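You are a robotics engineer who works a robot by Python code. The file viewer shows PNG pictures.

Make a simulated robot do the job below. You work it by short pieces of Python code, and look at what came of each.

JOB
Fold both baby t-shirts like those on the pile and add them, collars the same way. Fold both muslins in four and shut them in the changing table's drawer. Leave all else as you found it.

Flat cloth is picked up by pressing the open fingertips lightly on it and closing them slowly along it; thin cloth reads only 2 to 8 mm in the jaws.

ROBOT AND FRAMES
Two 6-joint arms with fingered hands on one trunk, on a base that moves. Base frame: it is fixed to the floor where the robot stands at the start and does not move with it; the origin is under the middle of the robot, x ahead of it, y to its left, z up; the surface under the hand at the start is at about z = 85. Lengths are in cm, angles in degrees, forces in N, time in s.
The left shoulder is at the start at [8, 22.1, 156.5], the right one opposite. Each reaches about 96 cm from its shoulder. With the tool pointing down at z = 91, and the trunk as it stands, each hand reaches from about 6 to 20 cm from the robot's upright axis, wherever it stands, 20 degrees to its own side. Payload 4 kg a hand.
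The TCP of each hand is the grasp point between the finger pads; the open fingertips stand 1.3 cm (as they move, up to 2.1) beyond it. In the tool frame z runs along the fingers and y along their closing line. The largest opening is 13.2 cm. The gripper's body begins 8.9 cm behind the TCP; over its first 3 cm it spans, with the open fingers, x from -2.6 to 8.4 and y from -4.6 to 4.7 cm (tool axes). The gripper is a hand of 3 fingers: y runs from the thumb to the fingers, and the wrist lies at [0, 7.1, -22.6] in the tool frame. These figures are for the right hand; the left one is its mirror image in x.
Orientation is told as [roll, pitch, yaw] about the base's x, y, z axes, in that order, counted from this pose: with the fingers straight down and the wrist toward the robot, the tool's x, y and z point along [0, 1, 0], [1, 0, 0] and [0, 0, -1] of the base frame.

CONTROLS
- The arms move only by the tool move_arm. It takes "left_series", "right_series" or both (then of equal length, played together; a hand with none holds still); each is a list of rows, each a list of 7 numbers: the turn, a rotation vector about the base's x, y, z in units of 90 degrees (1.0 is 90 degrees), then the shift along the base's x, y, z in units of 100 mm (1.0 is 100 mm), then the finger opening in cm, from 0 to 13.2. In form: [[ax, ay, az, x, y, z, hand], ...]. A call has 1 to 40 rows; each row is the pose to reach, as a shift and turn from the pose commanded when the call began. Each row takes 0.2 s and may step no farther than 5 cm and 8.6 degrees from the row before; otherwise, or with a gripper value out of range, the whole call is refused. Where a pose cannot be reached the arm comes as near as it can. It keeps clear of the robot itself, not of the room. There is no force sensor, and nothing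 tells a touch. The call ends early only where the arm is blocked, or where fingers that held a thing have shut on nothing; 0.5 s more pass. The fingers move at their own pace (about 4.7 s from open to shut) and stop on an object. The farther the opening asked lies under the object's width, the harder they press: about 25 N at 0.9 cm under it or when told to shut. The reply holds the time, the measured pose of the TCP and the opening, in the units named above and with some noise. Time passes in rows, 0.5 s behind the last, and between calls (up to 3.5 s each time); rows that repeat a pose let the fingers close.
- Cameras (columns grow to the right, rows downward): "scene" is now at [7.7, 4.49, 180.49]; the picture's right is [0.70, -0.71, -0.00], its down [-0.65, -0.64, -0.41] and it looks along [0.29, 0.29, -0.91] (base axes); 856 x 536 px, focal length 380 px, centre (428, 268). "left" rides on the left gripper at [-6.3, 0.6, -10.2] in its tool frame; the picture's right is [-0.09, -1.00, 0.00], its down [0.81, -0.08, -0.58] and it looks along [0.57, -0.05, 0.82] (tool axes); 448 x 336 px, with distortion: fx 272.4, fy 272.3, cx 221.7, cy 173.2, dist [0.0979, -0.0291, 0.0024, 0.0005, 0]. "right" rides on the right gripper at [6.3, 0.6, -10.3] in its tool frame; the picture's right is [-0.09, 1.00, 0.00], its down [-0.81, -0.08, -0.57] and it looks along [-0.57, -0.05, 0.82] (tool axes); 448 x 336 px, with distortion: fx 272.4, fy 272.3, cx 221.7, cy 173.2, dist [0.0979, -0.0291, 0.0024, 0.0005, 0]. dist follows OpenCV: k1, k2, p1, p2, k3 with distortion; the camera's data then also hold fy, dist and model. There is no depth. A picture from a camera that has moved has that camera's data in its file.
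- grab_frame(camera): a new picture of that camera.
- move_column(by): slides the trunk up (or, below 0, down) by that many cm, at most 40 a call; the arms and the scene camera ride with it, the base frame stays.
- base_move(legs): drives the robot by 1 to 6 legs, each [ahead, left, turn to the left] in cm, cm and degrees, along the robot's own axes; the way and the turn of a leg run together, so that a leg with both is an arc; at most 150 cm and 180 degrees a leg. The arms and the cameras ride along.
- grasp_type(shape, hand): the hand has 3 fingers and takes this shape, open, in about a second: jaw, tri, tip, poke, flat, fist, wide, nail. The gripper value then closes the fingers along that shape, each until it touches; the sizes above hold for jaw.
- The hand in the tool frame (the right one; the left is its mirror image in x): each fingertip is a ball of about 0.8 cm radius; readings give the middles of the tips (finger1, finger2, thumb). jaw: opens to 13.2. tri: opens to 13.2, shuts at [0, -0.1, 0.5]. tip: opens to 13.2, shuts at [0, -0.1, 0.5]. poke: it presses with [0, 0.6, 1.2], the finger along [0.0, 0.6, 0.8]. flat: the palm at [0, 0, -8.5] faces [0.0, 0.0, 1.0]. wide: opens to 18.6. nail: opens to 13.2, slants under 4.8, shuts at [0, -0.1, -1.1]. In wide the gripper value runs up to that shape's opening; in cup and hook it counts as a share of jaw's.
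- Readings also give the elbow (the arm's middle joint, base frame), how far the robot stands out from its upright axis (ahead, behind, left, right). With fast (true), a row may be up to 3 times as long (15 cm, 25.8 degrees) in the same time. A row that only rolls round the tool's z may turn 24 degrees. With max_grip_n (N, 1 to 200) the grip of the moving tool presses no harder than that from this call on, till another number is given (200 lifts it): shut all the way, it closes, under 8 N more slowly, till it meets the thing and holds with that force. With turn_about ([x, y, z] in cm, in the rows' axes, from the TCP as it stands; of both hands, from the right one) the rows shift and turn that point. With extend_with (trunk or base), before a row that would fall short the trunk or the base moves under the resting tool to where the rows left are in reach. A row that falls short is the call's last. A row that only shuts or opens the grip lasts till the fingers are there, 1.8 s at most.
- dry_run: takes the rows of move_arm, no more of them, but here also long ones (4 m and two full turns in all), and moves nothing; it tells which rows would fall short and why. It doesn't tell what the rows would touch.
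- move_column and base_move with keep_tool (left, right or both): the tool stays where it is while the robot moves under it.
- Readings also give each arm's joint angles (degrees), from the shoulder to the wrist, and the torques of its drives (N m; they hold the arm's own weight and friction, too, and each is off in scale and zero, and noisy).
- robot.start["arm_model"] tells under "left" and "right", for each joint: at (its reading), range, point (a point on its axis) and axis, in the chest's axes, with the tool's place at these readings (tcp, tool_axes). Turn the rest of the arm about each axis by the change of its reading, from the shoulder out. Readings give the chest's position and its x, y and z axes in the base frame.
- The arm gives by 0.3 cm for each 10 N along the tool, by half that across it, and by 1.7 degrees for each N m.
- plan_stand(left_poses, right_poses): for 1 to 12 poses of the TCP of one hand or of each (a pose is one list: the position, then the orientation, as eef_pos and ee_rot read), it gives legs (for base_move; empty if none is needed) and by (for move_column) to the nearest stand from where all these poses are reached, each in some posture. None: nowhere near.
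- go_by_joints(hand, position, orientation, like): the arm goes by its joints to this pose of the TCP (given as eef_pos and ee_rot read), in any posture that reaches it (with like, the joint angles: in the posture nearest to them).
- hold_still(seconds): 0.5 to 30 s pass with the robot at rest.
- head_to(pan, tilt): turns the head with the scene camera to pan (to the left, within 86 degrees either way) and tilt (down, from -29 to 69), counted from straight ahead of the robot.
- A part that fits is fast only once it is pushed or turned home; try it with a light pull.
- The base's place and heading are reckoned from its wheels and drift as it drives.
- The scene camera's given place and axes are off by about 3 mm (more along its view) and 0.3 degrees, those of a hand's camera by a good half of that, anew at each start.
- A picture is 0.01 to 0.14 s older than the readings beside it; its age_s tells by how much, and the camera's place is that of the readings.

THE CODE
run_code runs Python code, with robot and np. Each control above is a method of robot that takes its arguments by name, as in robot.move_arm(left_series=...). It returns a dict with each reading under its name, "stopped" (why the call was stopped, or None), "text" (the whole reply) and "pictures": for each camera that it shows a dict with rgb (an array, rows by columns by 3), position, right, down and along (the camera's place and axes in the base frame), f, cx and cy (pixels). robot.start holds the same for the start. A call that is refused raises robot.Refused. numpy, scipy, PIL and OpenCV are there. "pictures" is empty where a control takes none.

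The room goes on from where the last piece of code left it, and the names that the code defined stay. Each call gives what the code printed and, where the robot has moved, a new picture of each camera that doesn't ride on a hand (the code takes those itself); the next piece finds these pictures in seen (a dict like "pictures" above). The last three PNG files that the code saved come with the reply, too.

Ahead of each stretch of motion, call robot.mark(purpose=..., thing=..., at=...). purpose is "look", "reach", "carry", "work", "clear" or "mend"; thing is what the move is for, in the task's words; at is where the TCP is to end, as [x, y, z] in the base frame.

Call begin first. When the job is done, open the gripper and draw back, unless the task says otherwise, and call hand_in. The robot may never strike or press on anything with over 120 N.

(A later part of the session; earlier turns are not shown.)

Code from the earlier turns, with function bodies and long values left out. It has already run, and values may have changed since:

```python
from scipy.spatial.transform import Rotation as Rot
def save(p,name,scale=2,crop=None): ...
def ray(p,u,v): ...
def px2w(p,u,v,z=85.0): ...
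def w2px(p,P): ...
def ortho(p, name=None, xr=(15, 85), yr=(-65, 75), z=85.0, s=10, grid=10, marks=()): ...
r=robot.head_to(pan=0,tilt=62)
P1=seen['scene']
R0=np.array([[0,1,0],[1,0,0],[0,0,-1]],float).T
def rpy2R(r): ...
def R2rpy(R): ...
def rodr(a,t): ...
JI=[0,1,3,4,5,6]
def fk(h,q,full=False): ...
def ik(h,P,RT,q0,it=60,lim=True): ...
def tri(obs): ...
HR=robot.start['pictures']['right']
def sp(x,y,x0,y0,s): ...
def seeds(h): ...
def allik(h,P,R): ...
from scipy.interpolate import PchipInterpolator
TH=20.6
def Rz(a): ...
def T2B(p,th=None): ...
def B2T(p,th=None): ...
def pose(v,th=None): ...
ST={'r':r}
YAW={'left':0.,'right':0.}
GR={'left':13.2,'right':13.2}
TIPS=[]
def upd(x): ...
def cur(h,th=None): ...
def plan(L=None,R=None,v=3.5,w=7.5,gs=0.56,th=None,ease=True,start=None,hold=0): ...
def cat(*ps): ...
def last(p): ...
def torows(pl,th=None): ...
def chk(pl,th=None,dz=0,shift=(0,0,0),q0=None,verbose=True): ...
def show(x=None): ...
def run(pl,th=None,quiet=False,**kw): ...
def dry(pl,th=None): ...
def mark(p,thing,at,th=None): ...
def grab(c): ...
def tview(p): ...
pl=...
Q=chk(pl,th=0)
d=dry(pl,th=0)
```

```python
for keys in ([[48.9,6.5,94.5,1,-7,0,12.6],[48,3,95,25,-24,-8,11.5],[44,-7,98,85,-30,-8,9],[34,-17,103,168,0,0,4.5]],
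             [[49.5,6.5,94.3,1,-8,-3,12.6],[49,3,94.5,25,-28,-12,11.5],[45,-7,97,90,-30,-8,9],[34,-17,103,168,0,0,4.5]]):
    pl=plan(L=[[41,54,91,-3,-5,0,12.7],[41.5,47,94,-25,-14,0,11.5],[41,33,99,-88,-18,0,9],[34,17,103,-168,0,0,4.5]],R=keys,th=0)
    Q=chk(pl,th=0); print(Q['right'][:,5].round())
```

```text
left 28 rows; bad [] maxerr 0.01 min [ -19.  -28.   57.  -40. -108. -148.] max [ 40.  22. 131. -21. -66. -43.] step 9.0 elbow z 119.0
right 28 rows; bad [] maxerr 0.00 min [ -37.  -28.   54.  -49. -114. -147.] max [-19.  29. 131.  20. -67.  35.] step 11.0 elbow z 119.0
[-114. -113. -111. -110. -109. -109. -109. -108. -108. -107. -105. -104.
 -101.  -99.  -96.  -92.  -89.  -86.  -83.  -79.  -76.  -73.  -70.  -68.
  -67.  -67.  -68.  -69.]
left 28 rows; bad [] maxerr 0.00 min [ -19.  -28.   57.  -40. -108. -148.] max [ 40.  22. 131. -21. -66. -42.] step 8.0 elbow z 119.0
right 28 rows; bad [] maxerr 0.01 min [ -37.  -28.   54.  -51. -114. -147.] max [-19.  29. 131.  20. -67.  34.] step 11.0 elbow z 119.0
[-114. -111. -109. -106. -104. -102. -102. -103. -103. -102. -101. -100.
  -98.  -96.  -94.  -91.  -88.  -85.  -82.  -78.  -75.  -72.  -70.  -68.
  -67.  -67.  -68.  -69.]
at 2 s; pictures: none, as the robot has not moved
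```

```python
pl=plan(L=[[41,54,91,-3,-5,0,12.7],[41.5,47,94,-25,-14,0,11.5],[41,33,99,-88,-18,0,9],[34,17,103,-168,0,0,4.5]],
        R=[[49.2,6.5,94.5,1,-8,-2,12.6],[48.5,3,95,25,-26,-10,11.5],[44.5,-7,98,88,-30,-8,9],[34,-17,103,168,0,0,4.5]],th=0)
d=dry(pl,th=0)
if 'would fall short' not in d['text']:
    mark('reach','yellow baby t-shirt',[34,-17,103],th=0)
    x=run(pl,th=0)
    if not x['stopped']:
        mark('reach','yellow baby t-shirt',[33,-38,103])
        x=upd(robot.base_move(legs=[[3.0,-20.8,20.6]])); print(x['text'])
        show()
```

```text
every row is in reach
left fingertips at the last pose, as now bent (base frame): [[26.4, 16.6, 102.7], [26.9, 14.2, 102.7], [41.3, 18.5, 102.7]]
right fingertips at the last pose, as now bent (base frame): [[26.4, -16.7, 102.6], [26.9, -14.4, 102.6], [41.2, -18.6, 102.7]]
t 7.3 stopped: None chest [ 1.000e-01 -0.000e+00  1.565e+02]
  left [ 3.7810e+01  3.9000e+00  1.0315e+02 -1.8850e+02 -1.1000e-01 -8.0000e-02] w 4.43 q [-19.4, -27.6, 0.0, 131.0, -21.2, -69.0, -147.1]
  right [ 25.79 -27.9  103.09 147.3    0.    -0.  ] w 4.68 q [-18.9, -27.7, 0.0, 131.0, -20.7, -68.8, -147.5]
time_s: 9.6
left_eef_pos: [32.83, 7.38, 103.15]
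left_ee_rot: [-0.1, 0.1, -147.6]
left_grip_width: 4.46
left_shape: jaw
left_fingertips: [[-1.21, 2.99, 0.53], [1.2, 2.95, 0.51], [0.0, -3.15, 0.4]]
left_joint angles: [-19.2, -27.6, 0.0, 130.9, -21.1, -69.1, -147.1]
left_joint torques: [0.18, 0.29, 0.53, 9.76, -0.37, 0.46, 0.08]
left_elbow: [-7.4, 3.1, 121.5]
right_eef_pos: [44.53, -24.53, 103.05]
right_ee_rot: [-0.1, -0.1, -171.9]
right_grip_width: 4.68
right_shape: jaw
right_fingertips: [[1.16, 3.08, 0.46], [-1.25, 3.11, 0.56], [-0.02, -3.21, 0.39]]
right_joint angles: [-18.9, -27.7, 0.0, 131.0, -20.8, -68.8, -147.4]
right_joint torques: [0.16, -0.6, -0.09, 8.12, -0.17, 0.34, 0.02]
right_elbow: [10.9, -47.0, 121.51]
trunk travel left (down, up): [-81.7, 2.3]
robot x, y, heading: [6.62, -20.36, 20.3]
stands out: [41.0, 29.0, 33.0, 33.0]
chest position: [6.88, -20.33, 156.48]
chest axes: [[0.9383, 0.346, -0.0007], [-0.346, 0.9382, 0.0014], [0.0011, -0.0011, 1.0]]
head pan, tilt: [-0.1, 62.0]
t 9.6 stopped: None chest [ -0.7 -21.5 156.5]
  left [ 3.3330e+01 -4.6400e+00  1.0315e+02 -1.6820e+02 -8.0000e-02 -1.2000e-01] w 4.46 q [-19.2, -27.6, 0.0, 130.9, -21.1, -69.1, -147.1]
  right [ 3.3050e+01 -3.8630e+01  1.0305e+02  1.6750e+02  8.0000e-02 -1.2000e-01] w 4.68 q [-18.9, -27.7, 0.0, 131.0, -20.8, -68.8, -147.4]
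at 10 s; pictures: scene
```

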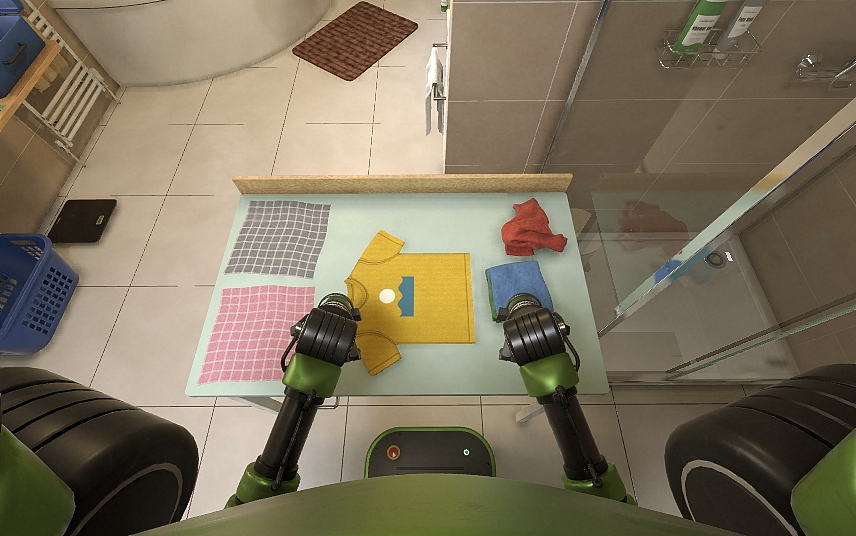

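```python
S2=tview(seen['scene']); 
HL2=tview(grab('left')); HR2=tview(grab('right'))
ortho(S2,'a.png',xr=(20,92),yr=(-70,42),z=85.3,s=13,grid=5)
save(np.hstack([HL2['rgb'],HR2['rgb']]),'b.png',2)
save(S2,'c.png',9,(475,185,590,320))
```

```text
at 10 s; pictures: a.png, b.png, c.png
```

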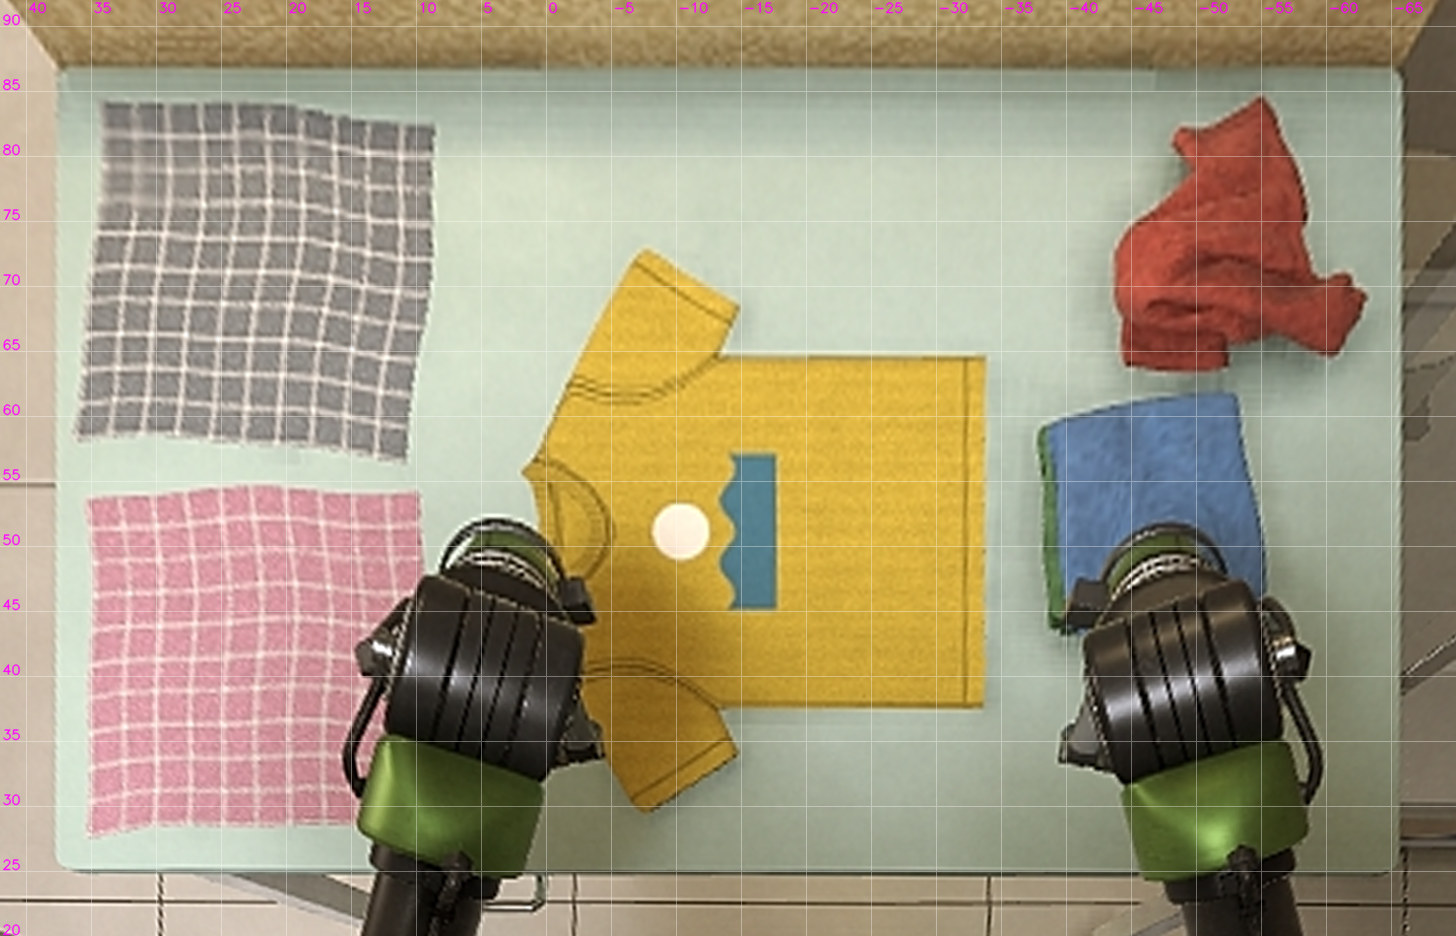

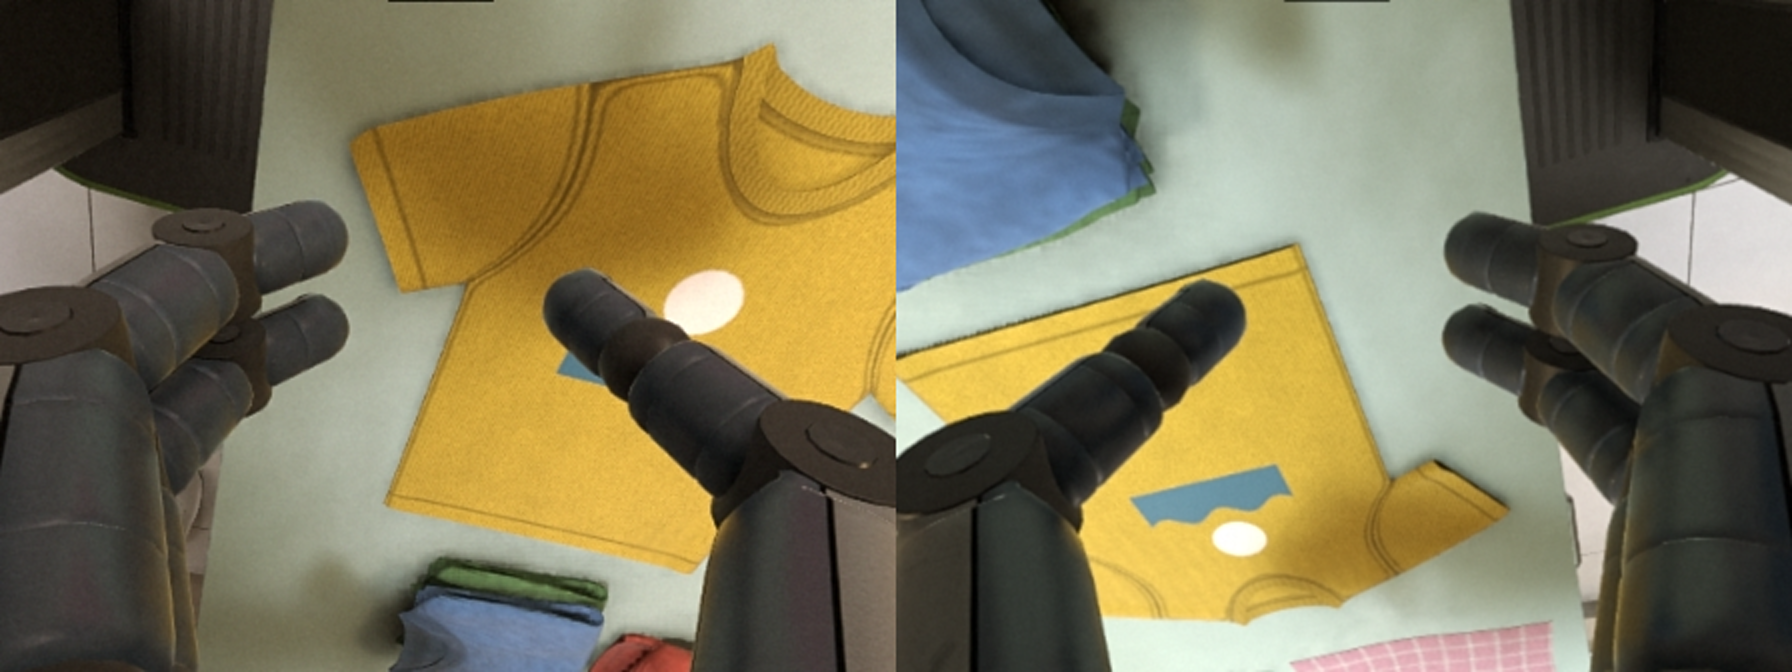

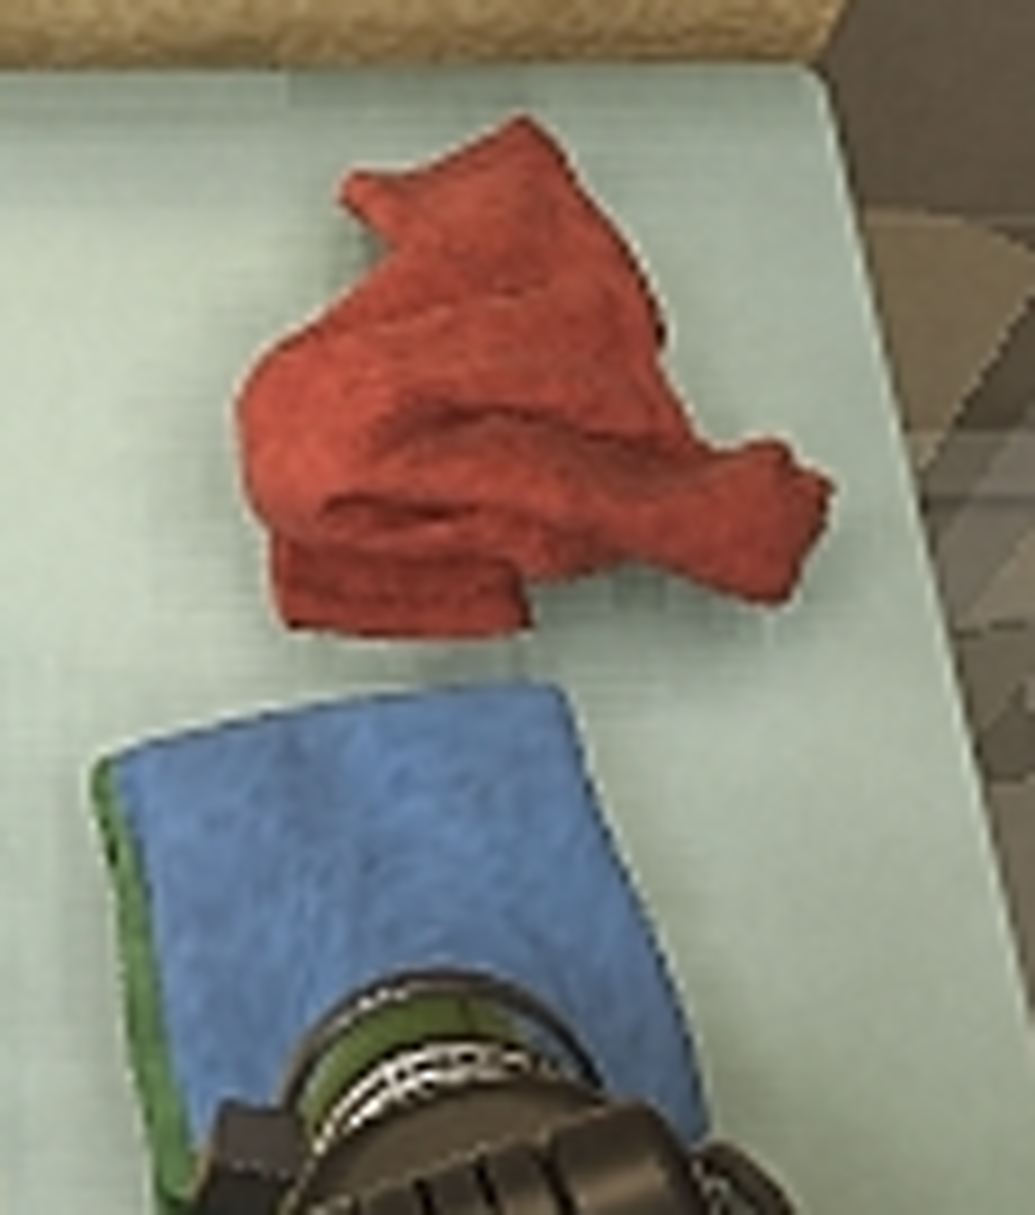

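```python
def gavg(c,n=5):
    ps=[grab(c) for i in range(n)]
    p=tview(ps[-1]); p['rgb']=np.mean([q['rgb'] for q in ps],0).round().astype(np.uint8); return p
HL2=gavg('left',8); HR2=gavg('right',8)
def gam(im,g=0.65): return (255*(im/255.)**g).astype(np.uint8)
save(gam(HL2['rgb']),'a.png',8,(180,255,360,336))
save(gam(HR2['rgb']),'b.png',6,(0,0,180,190))
print(robot.grab_frame(camera='left')['time_s'])
Z=85.3
for n,(a,b) in dict(hemN=((387,503),(1298-896,243)),arm=((468,281),(1392-896,480)),tip=((352,140),(1511-896,512)),cuff=((400,292),(1434-896,459)),col=((773,43),(1343-896,606))).items():
    print(n,tri([(HL2,*sp(*a,0,0,2)),(HR2,*sp(*b,0,0,2))]))
```

```text
Traceback (most recent call last):
  File "code11", line 9, in <module>
    print(robot.grab_frame(camera='left')['time_s'])
          ~~~~~~~~~~~~~~~~~~~~~~~~~~~~~~~^^^^^^^^^^
KeyError: 'time_s'
at 10 s; pictures: a.png, b.png
```

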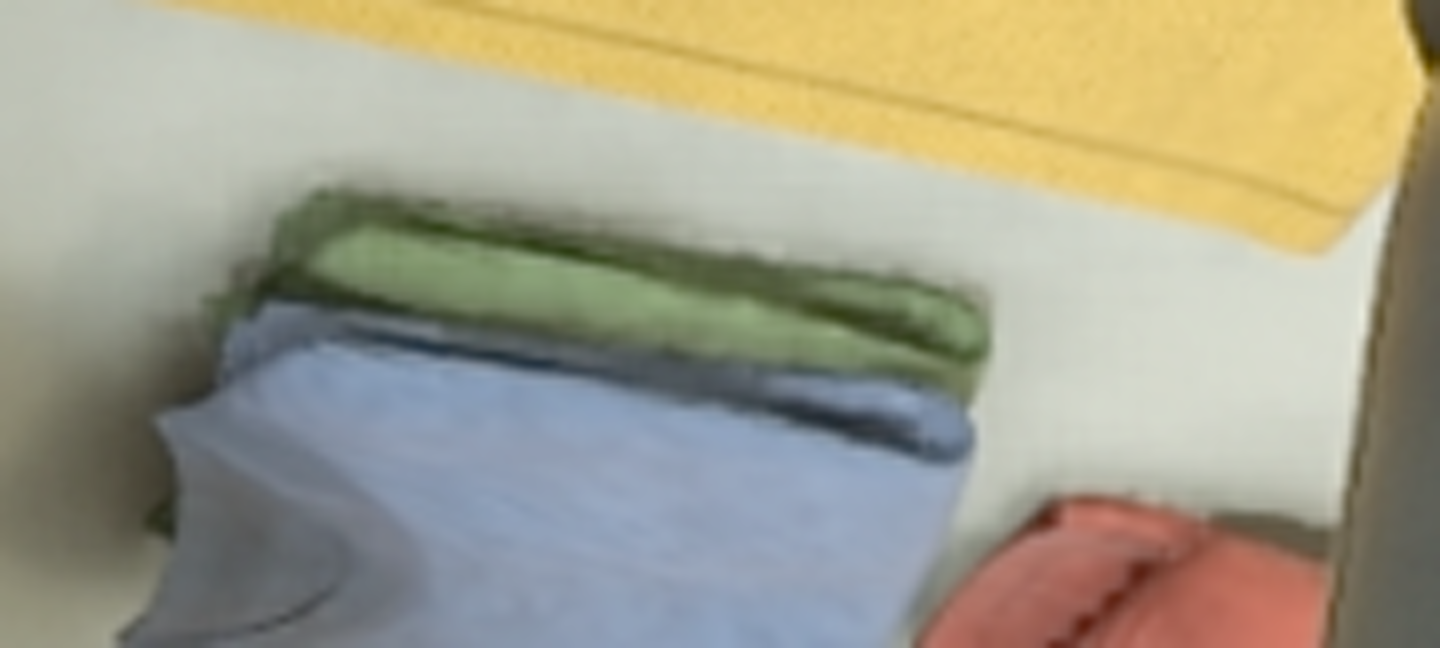

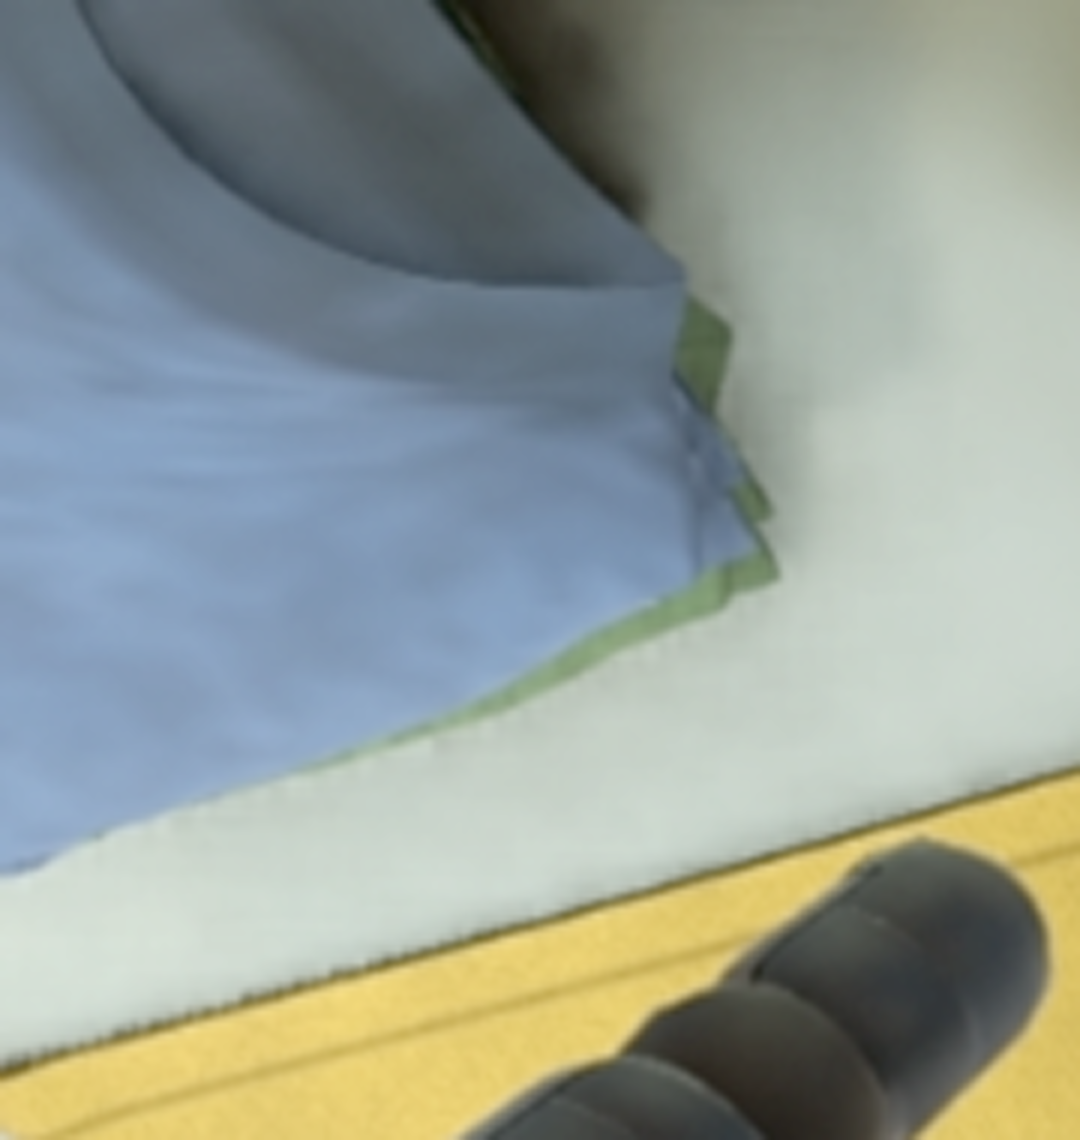

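```python
np.set_printoptions(suppress=True,linewidth=160)
for n,(a,b) in dict(hemN=((387,503),(1298-896,243)),arm=((468,281),(1392-896,480)),tip=((352,140),(1511-896,512)),cuff=((400,292),(1434-896,459)),col=((773,43),(1343-896,606))).items():
    X,e=tri([(HL2,*sp(*a,0,0,2)),(HR2,*sp(*b,0,0,2))]); print(n,X.round(2),e)
X,e=tri([(HL2,*sp(158,415,180,255,8)),(HR2,*sp(684,272,0,0,6))]); print('collar tip',X.round(2),e)
X,e=tri([(HL2,*sp(325,192,180,255,8)),(HR2,*sp(778,578,0,0,6))]); print('green low corner',X.round(2),e)
X,e=tri([(HL2,*sp(270,300,180,255,8)),(HR2,*sp(757,552,0,0,6))]); print('blue low corner',X.round(2),e)
X,e=tri([(HL2,*sp(950,462,180,255,8)),(S2,*sp(122,762,475,185,9))]); print('blue far corner',X.round(2),e)
ortho(tview(P1),'a.png',xr=(35,90),yr=(-68,-30),z=88.8,s=20,grid=5)
ortho(HL2,'b.png',xr=(22,75),yr=(-40,10),z=85.3,s=20,grid=5)
print([ (t[2],t[3]) for t in TIPS])
```

```text
hemN [ 37.33 -33.21  85.05] [array([-0.4, -0.2]), array([-0.5,  0.2])]
arm [ 37.25 -12.7   84.99] [array([-0.1, -0. ]), array([-0.,  0.])]
tip [29.25 -6.83 85.33] [array([0.2, 0. ]), array([ 0.1, -0. ])]
cuff [ 33.64 -14.38  85.37] [array([0.4, 0.1]), array([ 0.3, -0.1])]
col [46.16  2.41 85.01] [array([-2.3, -0.8]), array([-0.9,  0.7])]
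collar tip [ 41.15 -42.98  87.88] [array([0.2, 0.1]), array([ 0.4, -0.1])]
green low corner [ 43.27 -38.19  85.38] [array([-0.3, -0.2]), array([-0.5,  0.2])]
blue low corner [ 42.44 -39.12  87.4 ] [array([-0.,  0.]), array([0., 0.])]
blue far corner [ 57.07 -38.31  88.66] [array([1.2, 0.5]), array([0.2, 0.6])]
[(4.43, [[-1.21, 2.99, 0.53], [1.2, 2.95, 0.51], [0.0, -3.15, 0.4]]), (4.68, [[1.16, 3.08, 0.46], [-1.25, 3.11, 0.56], [-0.02, -3.21, 0.39]]), (4.46, [[-1.21, 2.99, 0.53], [1.2, 2.95, 0.51], [0.0, -3.15, 0.4]]), (4.68, [[1.16, 3.08, 0.46], [-1.25, 3.11, 0.56], [-0.02, -3.21, 0.39]])]
at 10 s; pictures: a.png, b.png
```

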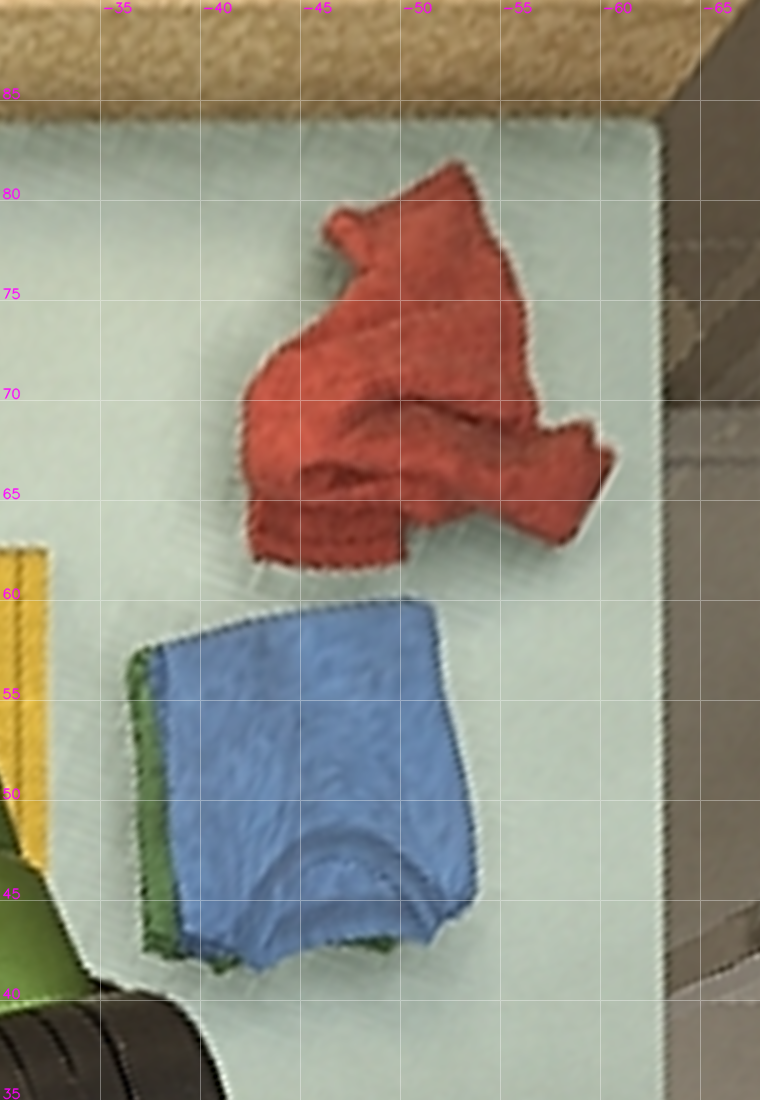

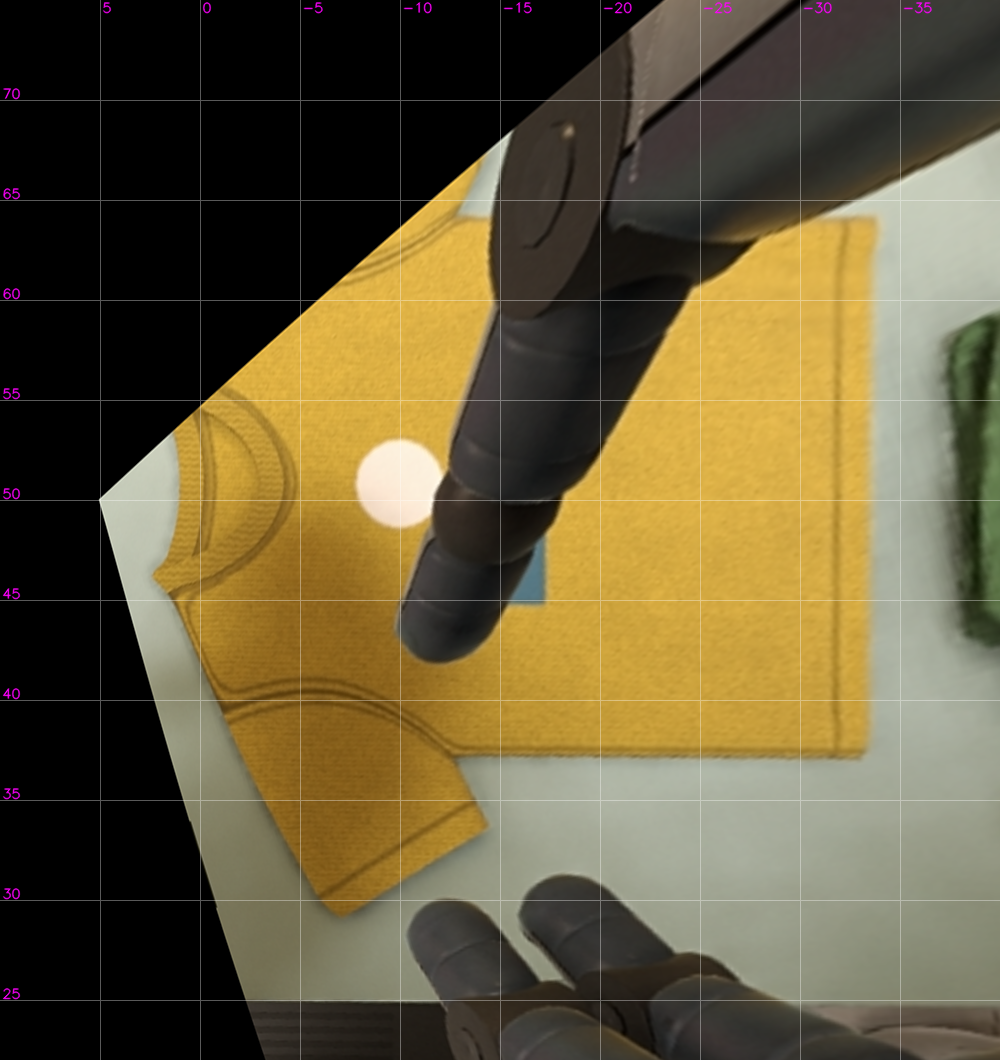

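```python
mark('reach','yellow baby t-shirt',[61.2,-30.8,86.2])
x=upd(robot.move_column(by=-8.5)); show()
pl=plan(L=[[58,-7.6,93.5,-171,0,0,4.5],[67.3,-8.4,87.2,-172,0,0,4.5]],R=[[53,-33,93.5,173,0,0,4.3],[61.3,-30.8,87.2,175,0,0,4.3]])
chk(pl); d=dry(pl)
if 'would fall short' not in d['text']:
    x=run(pl); print(x['left_joint torques'],x['right_joint torques'],x['left_fingertips'],x['right_fingertips'])
    HL=gavg('left',2); HR=gavg('right',2)
    save(np.hstack([HL['rgb'],HR['rgb']]),'b.png',2)
```

```text
t 11.3 stopped: None chest [ -0.8 -21.2 148. ]
  left [  33.33   -4.48   94.71 -168.2    -0.1    -0.02] w 4.46 q [-19.2, -27.5, 0.0, 131.0, -21.1, -69.1, -147.2]
  right [ 33.05 -38.48  94.64 167.5    0.    -0.  ] w 4.68 q [-18.9, -27.7, 0.0, 131.0, -20.8, -68.8, -147.5]
left 12 rows; bad [] maxerr 0.00 min [ -17.  -24.   58.  -20.  -71. -158.] max [ -10.   27.  129.  -14.  -48. -149.] step 10.0 elbow z 110.0
right 12 rows; bad [] maxerr 0.00 min [ -19.  -25.   72.  -20.  -71. -156.] max [ -16.   18.  129.  -16.  -53. -148.] step 9.0 elbow z 110.0
every row is in reach
left fingertips at the last pose, as now bent (base frame): [[62.7, 15.4, 86.7], [63.8, 13.3, 86.7], [68.6, 17.3, 86.8]]
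right fingertips at the last pose, as now bent (base frame): [[65.5, -9.3, 86.7], [64.9, -7.0, 86.7], [71.3, -6.4, 86.8]]
t 15.0 stopped: None chest [ -0.4 -21.2 148. ]
  left [  67.25   -8.4    87.18 -171.8     0.01   -0.1 ] w 4.46 q [-10.7, 25.8, 0.0, 60.6, -16.5, -49.0, -154.2]
  right [ 61.3  -30.79  87.12 174.8   -0.09   0.11] w 4.46 q [-16.1, 16.7, 0.0, 74.0, -16.7, -53.5, -153.6]
[0.51, 15.32, 0.28, 10.16, -0.19, 0.48, 0.09] [0.02, 13.89, -0.37, 8.35, -0.2, 0.42, -0.01] [[-1.21, 2.99, 0.53], [1.2, 2.95, 0.51], [0.0, -3.15, 0.4]] [[1.25, 2.86, 0.53], [-1.25, 2.89, 0.47], [0.03, -3.08, 0.33]]
at 15 s; pictures: scene, b.png
```

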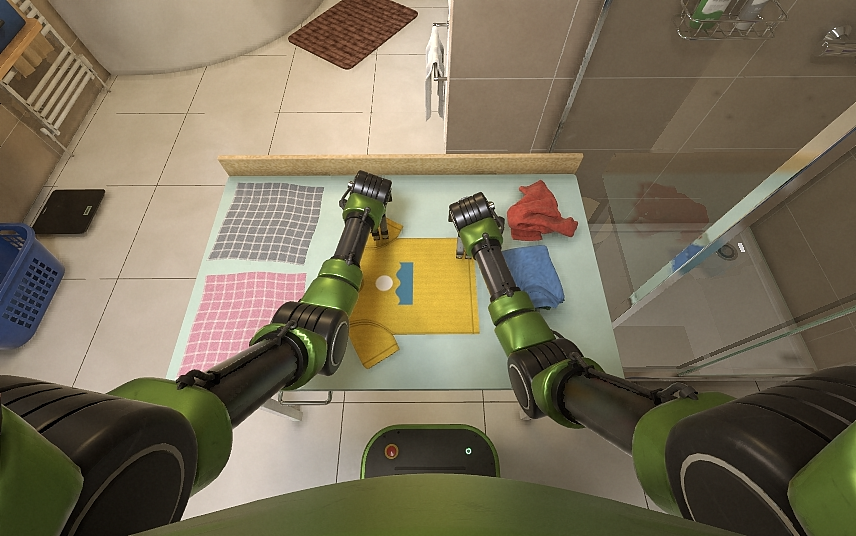

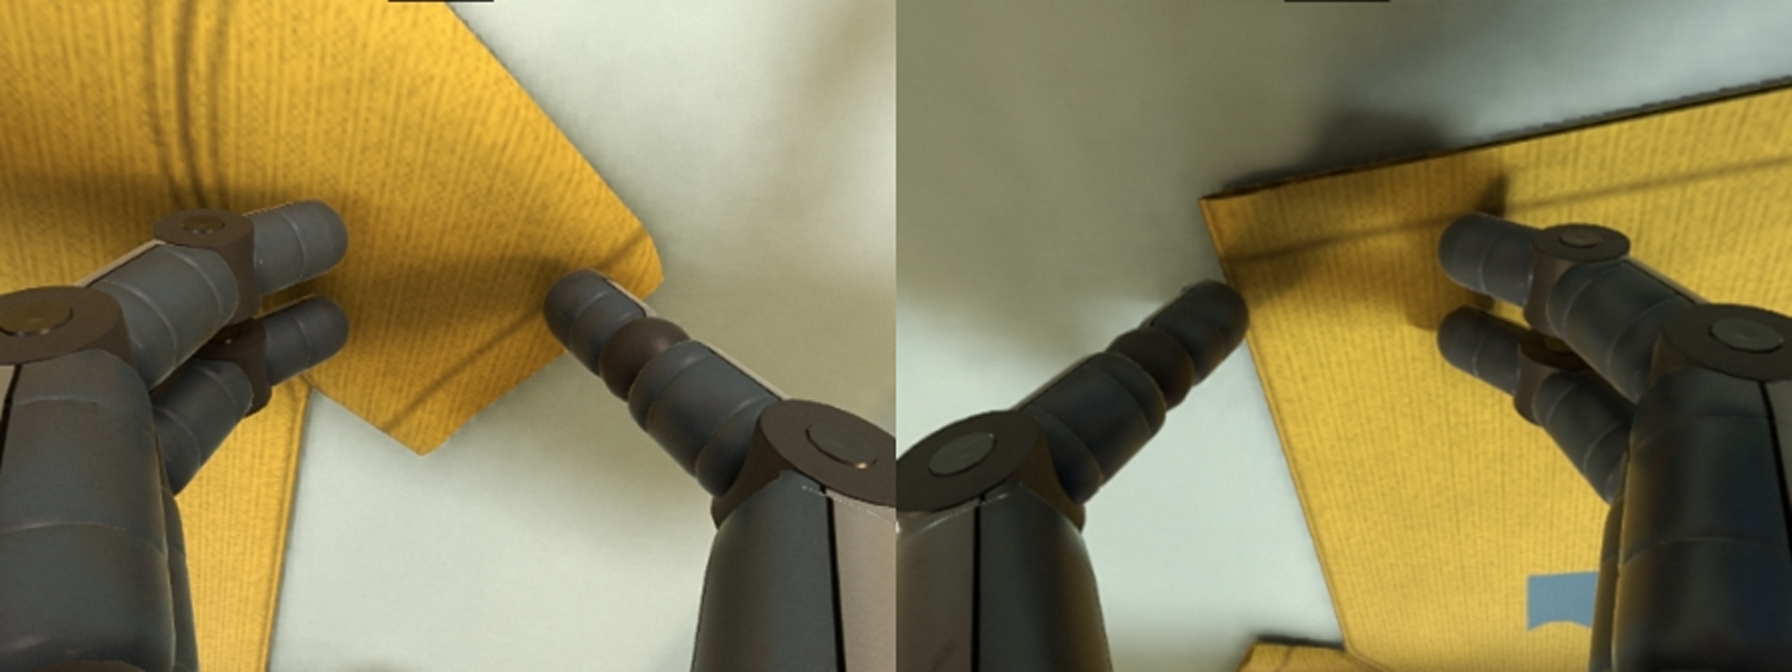

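```python
def tq(x=None):
    x=x or ST['r']
    for h in('left','right'): print('   ',h,'tq',x[h+'_joint torques'],'tips',x[h+'_fingertips'])
pl=plan(L=[[67.3,-8.4,86.15,-172,0,0,4.5]],R=[[60.6,-30.8,86.15,175,0,0,4.3]],v=0.6)
x=run(pl); tq()
HL=gavg('left',2); HR=gavg('right',2)
save(np.hstack([HL['rgb'],HR['rgb']]),'b.png',2)
```

```text
t 16.0 stopped: None chest [ -0.6 -21.2 148. ]
  left [  67.3    -8.4    86.52 -172.3    -0.07   -0.21] w 4.54 q [-10.6, 26.4, 0.0, 58.2, -16.5, -47.2, -154.2]
  right [ 60.58 -30.81  86.5  175.3   -0.1    0.01] w 4.43 q [-16.2, 15.9, 0.0, 73.9, -16.5, -52.6, -153.8]
    left tq [0.33, 12.23, 0.52, 5.51, -0.02, 0.3, 0.08] tips [[-1.21, 2.99, 0.53], [1.2, 2.95, 0.51], [0.0, -3.15, 0.4]]
    right tq [0.67, 10.82, -0.21, 5.85, -0.19, 0.03, -0.02] tips [[1.27, 2.79, 0.36], [-1.27, 2.8, 0.44], [0.03, -3.08, 0.33]]
at 16 s; pictures: scene, b.png
```

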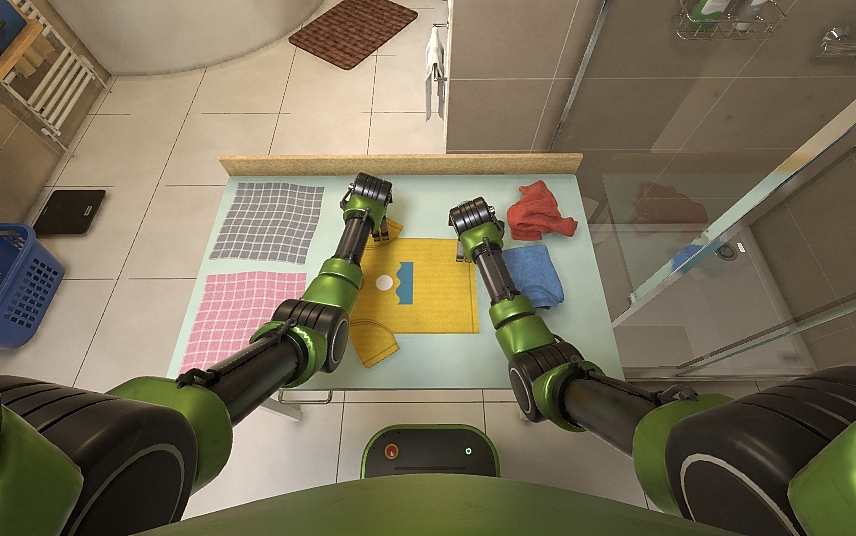

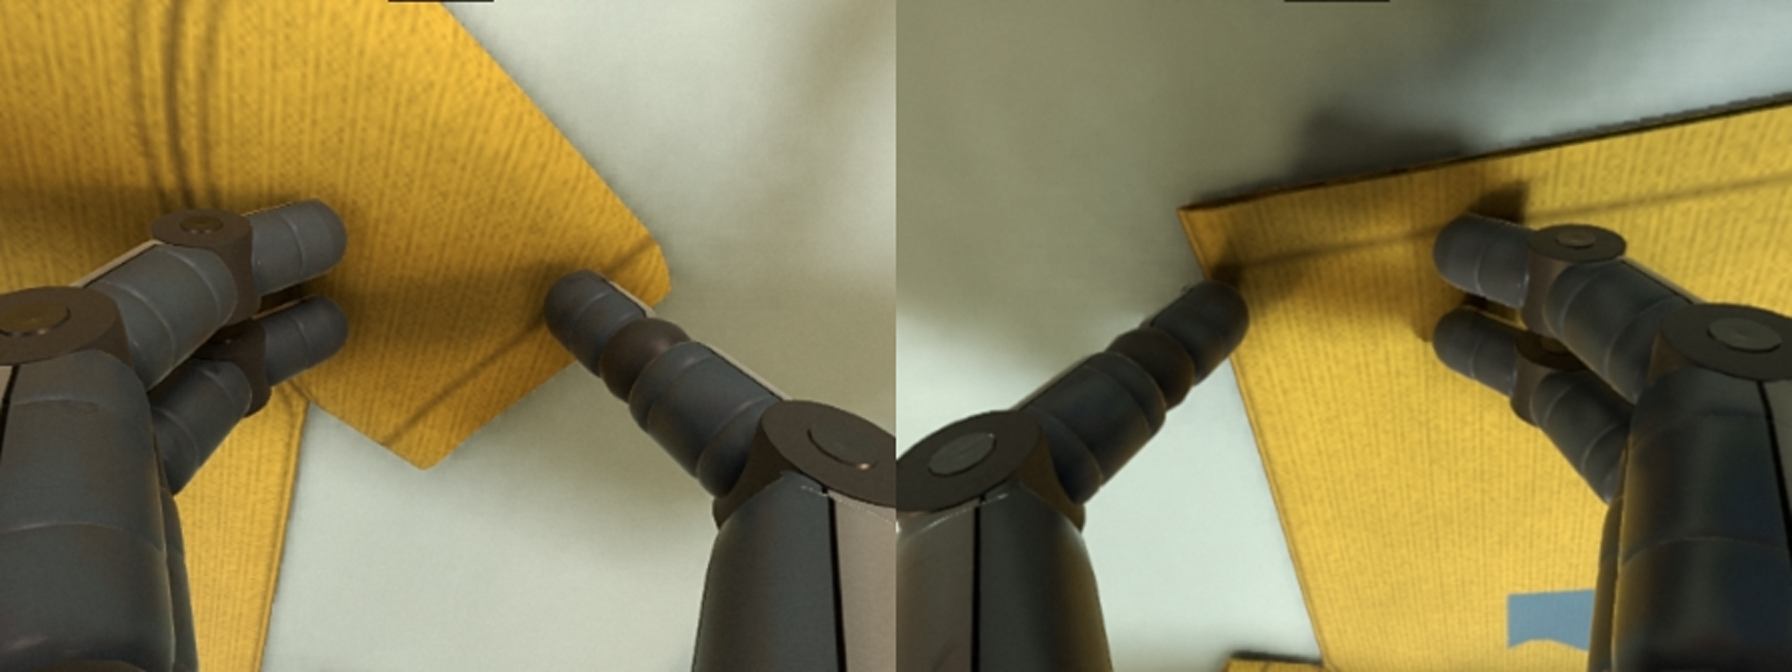

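```python
def grip(hands,to,step=0.45,hold=1,dz=0,**kw):
    n=max(int(np.ceil(abs(GR[h]-to)/step)) for h in hands); n=max(n,1); a={}
    for h in hands:
        g=np.linspace(GR[h],to,n+1)[1:]; z=np.linspace(0,dz,n+1)[1:]
        rows=[[0,0,0,0,0,float(zz/10),float(gg)] for gg,zz in zip(g,z)]; a[h+'_series']=rows+[rows[-1]]*hold
    x=upd(robot.move_arm(**a,**kw))
    for h in hands: GR[h]=to
    show(x); return x
def hands(name='b.png',n=1,s=2):
    global HL,HR
    HL=gavg('left',n); HR=gavg('right',n); save(np.hstack([HL['rgb'],HR['rgb']]),name,s)
x=grip(['left','right'],0); tq(); hands()
```

```text
t 18.8 stopped: None chest [ -0.5 -21.2 148. ]
  left [  67.24   -8.43   86.3  -172.3     0.11   -0.09] w 0.94 q [-10.6, 26.4, 0.0, 58.0, -16.4, -47.1, -154.2]
  right [ 60.54 -30.78  86.32 175.3    0.    -0.  ] w 1.12 q [-16.2, 15.9, 0.0, 73.8, -16.6, -52.6, -153.7]
    left tq [1.44, 14.17, 0.55, 8.14, -0.29, 0.43, 0.0] tips [[-1.13, 0.78, 0.29], [1.18, 0.67, 0.3], [0.09, -0.51, 0.01]]
    right tq [0.35, 12.07, -0.38, 6.07, -0.27, 0.17, -0.11] tips [[1.22, 0.8, 0.3], [-1.21, 0.7, 0.2], [0.02, -0.58, 0.05]]
at 19 s; pictures: scene, b.png
```

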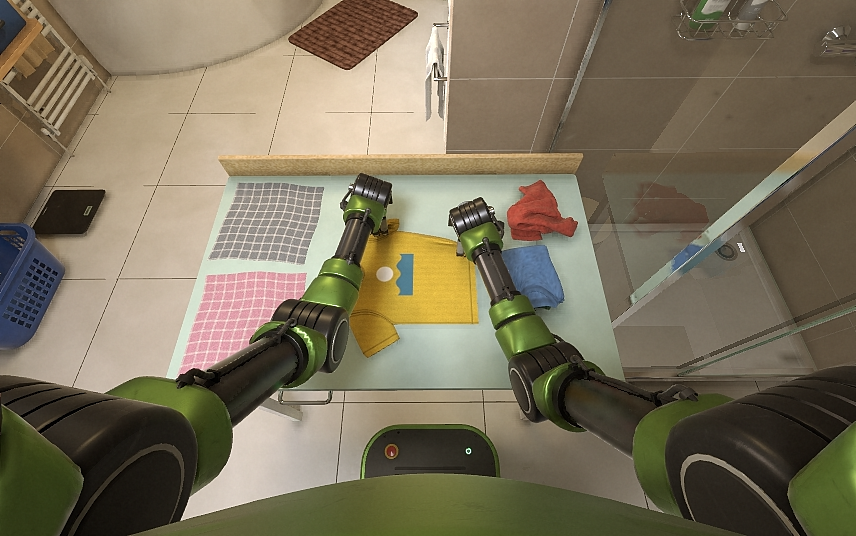

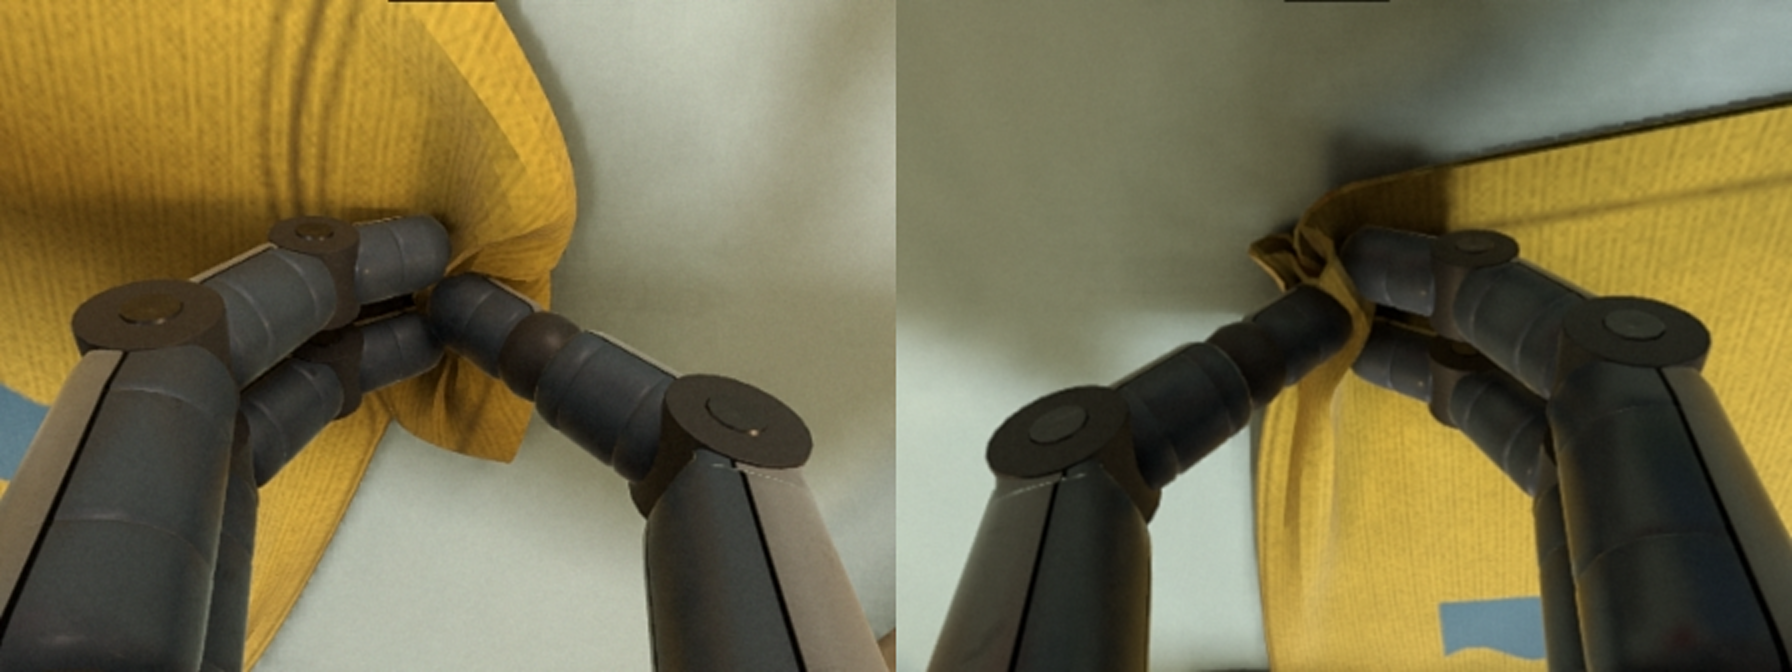

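```python
mark('work','turn the yellow baby t-shirt face down',[70,-30.7,118])
pl=plan(L=[[66.8,-8.5,91,-172,0,0,0],[66.2,-8.6,103,-172,0,0,0]],R=[[60.9,-30.75,88.6,175,0,0,0],[63.5,-30.7,97.3,175,0,0,0]],v=2.2)
x=run(pl); tq(); hands()
```

```text
t 21.4 stopped: None chest [ -0.4 -21.2 148. ]
  left [  66.21   -8.57  102.81 -171.8     0.16    0.33] w 0.79 q [-10.9, 25.5, 0.0, 87.3, -12.5, -74.8, -161.3]
  right [ 63.49 -30.72  97.13 174.8    0.2   -0.02] w 0.86 q [-15.5, 20.9, 0.0, 84.8, -13.9, -68.1, -158.8]
    left tq [0.55, 16.41, 0.22, 9.63, -0.29, 0.53, 0.05] tips [[-1.19, 0.78, 0.26], [1.18, 0.67, 0.3], [0.09, -0.51, 0.01]]
    right tq [0.04, 15.7, -0.14, 7.71, -0.37, 0.41, -0.03] tips [[1.23, 0.7, 0.27], [-1.11, 0.68, 0.33], [0.02, -0.58, 0.05]]
at 21 s; pictures: scene, b.png
```

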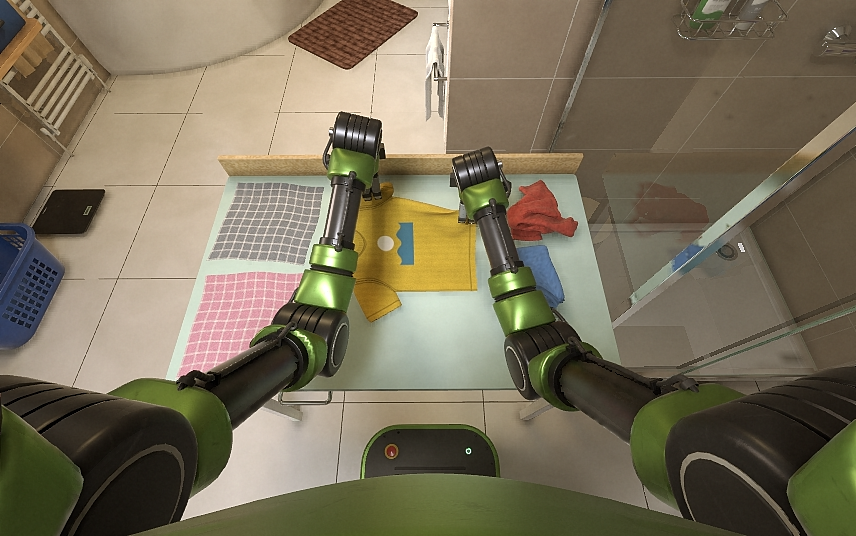

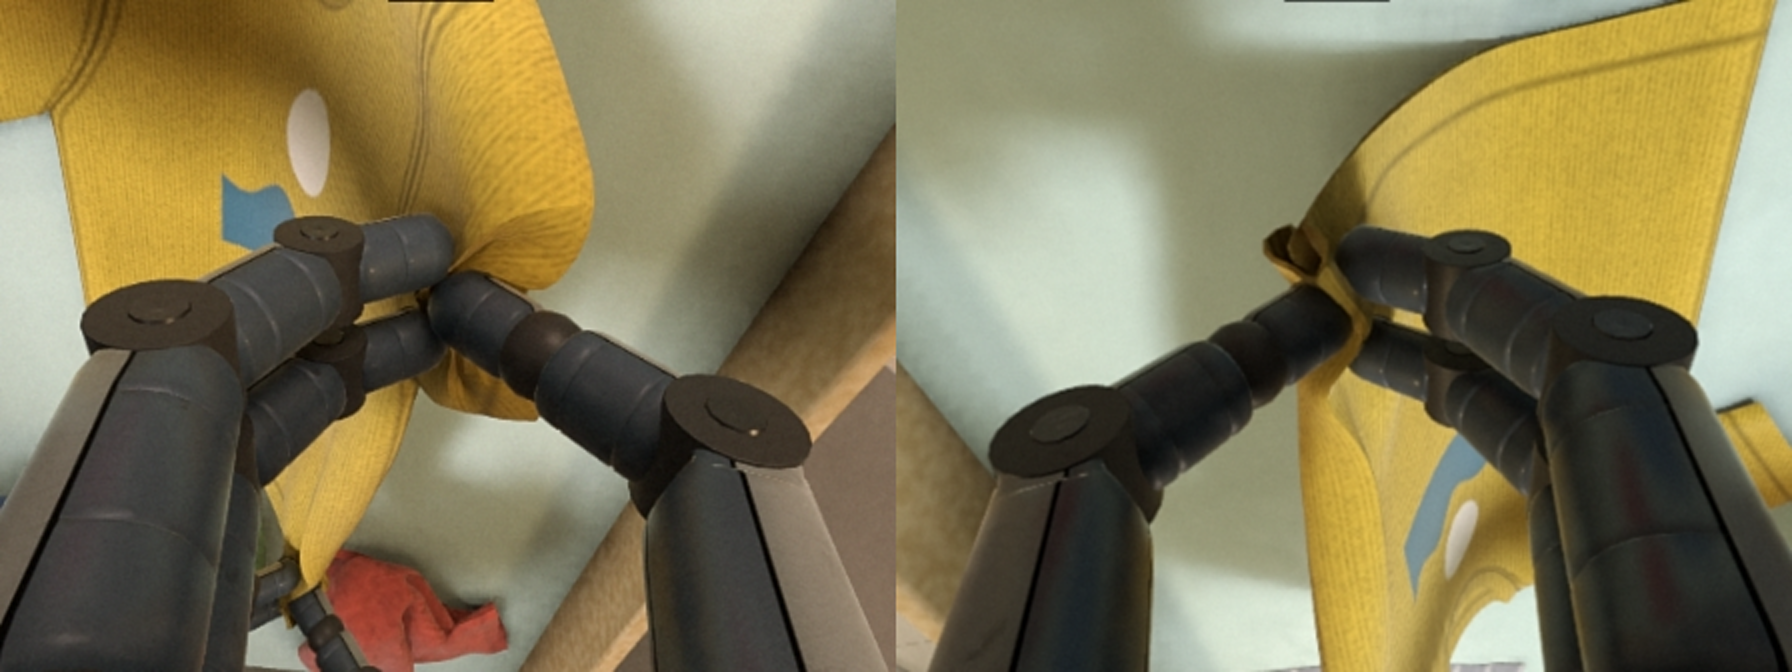

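```python
pl=plan(L=[[70,-8.6,113,-172,0,0,0],[72.5,-8.6,124.5,-172,0,0,0]],R=[[69,-30.7,106.8,175,0,0,0],[72.5,-30.7,118.2,175,0,0,0]],v=2.5)
chk(pl); d=dry(pl)
if 'would fall short' not in d['text']:
    x=run(pl); hands()
    S=gavg('scene',2); save(S,'a.png',4,(300,60,560,330))
```

```text
left 11 rows; bad [] maxerr 0.01 min [ -11.   27.   82.  -12.  -94. -167.] max [ -10.   50.   86.  -11.  -75. -162.] step 3.0 elbow z 116.0
right 11 rows; bad [] maxerr 0.01 min [ -15.   23.   79.  -14.  -86. -165.] max [ -13.   46.   83.  -12.  -69. -159.] step 3.0 elbow z 115.0
every row is in reach
left fingertips at the last pose, as now bent (base frame): [[69.7, 18.2, 124.2], [70.9, 16.1, 124.2], [71.4, 17.7, 124.5]]
right fingertips at the last pose, as now bent (base frame): [[78.3, -4.6, 117.9], [77.7, -2.3, 117.9], [79.3, -3.1, 118.2]]
t 24.2 stopped: None chest [ -0.2 -21.2 148. ]
  left [  72.58   -8.61  124.46 -171.8    -0.28   -0.14] w 0.79 q [-10.0, 49.6, 0.0, 83.6, -12.0, -94.2, -166.6]
  right [ 72.56 -30.7  118.22 175.3    0.2   -0.02] w 0.86 q [-13.2, 45.4, 0.0, 79.9, -11.2, -86.7, -165.7]
at 25 s; pictures: scene, b.png, a.png
```

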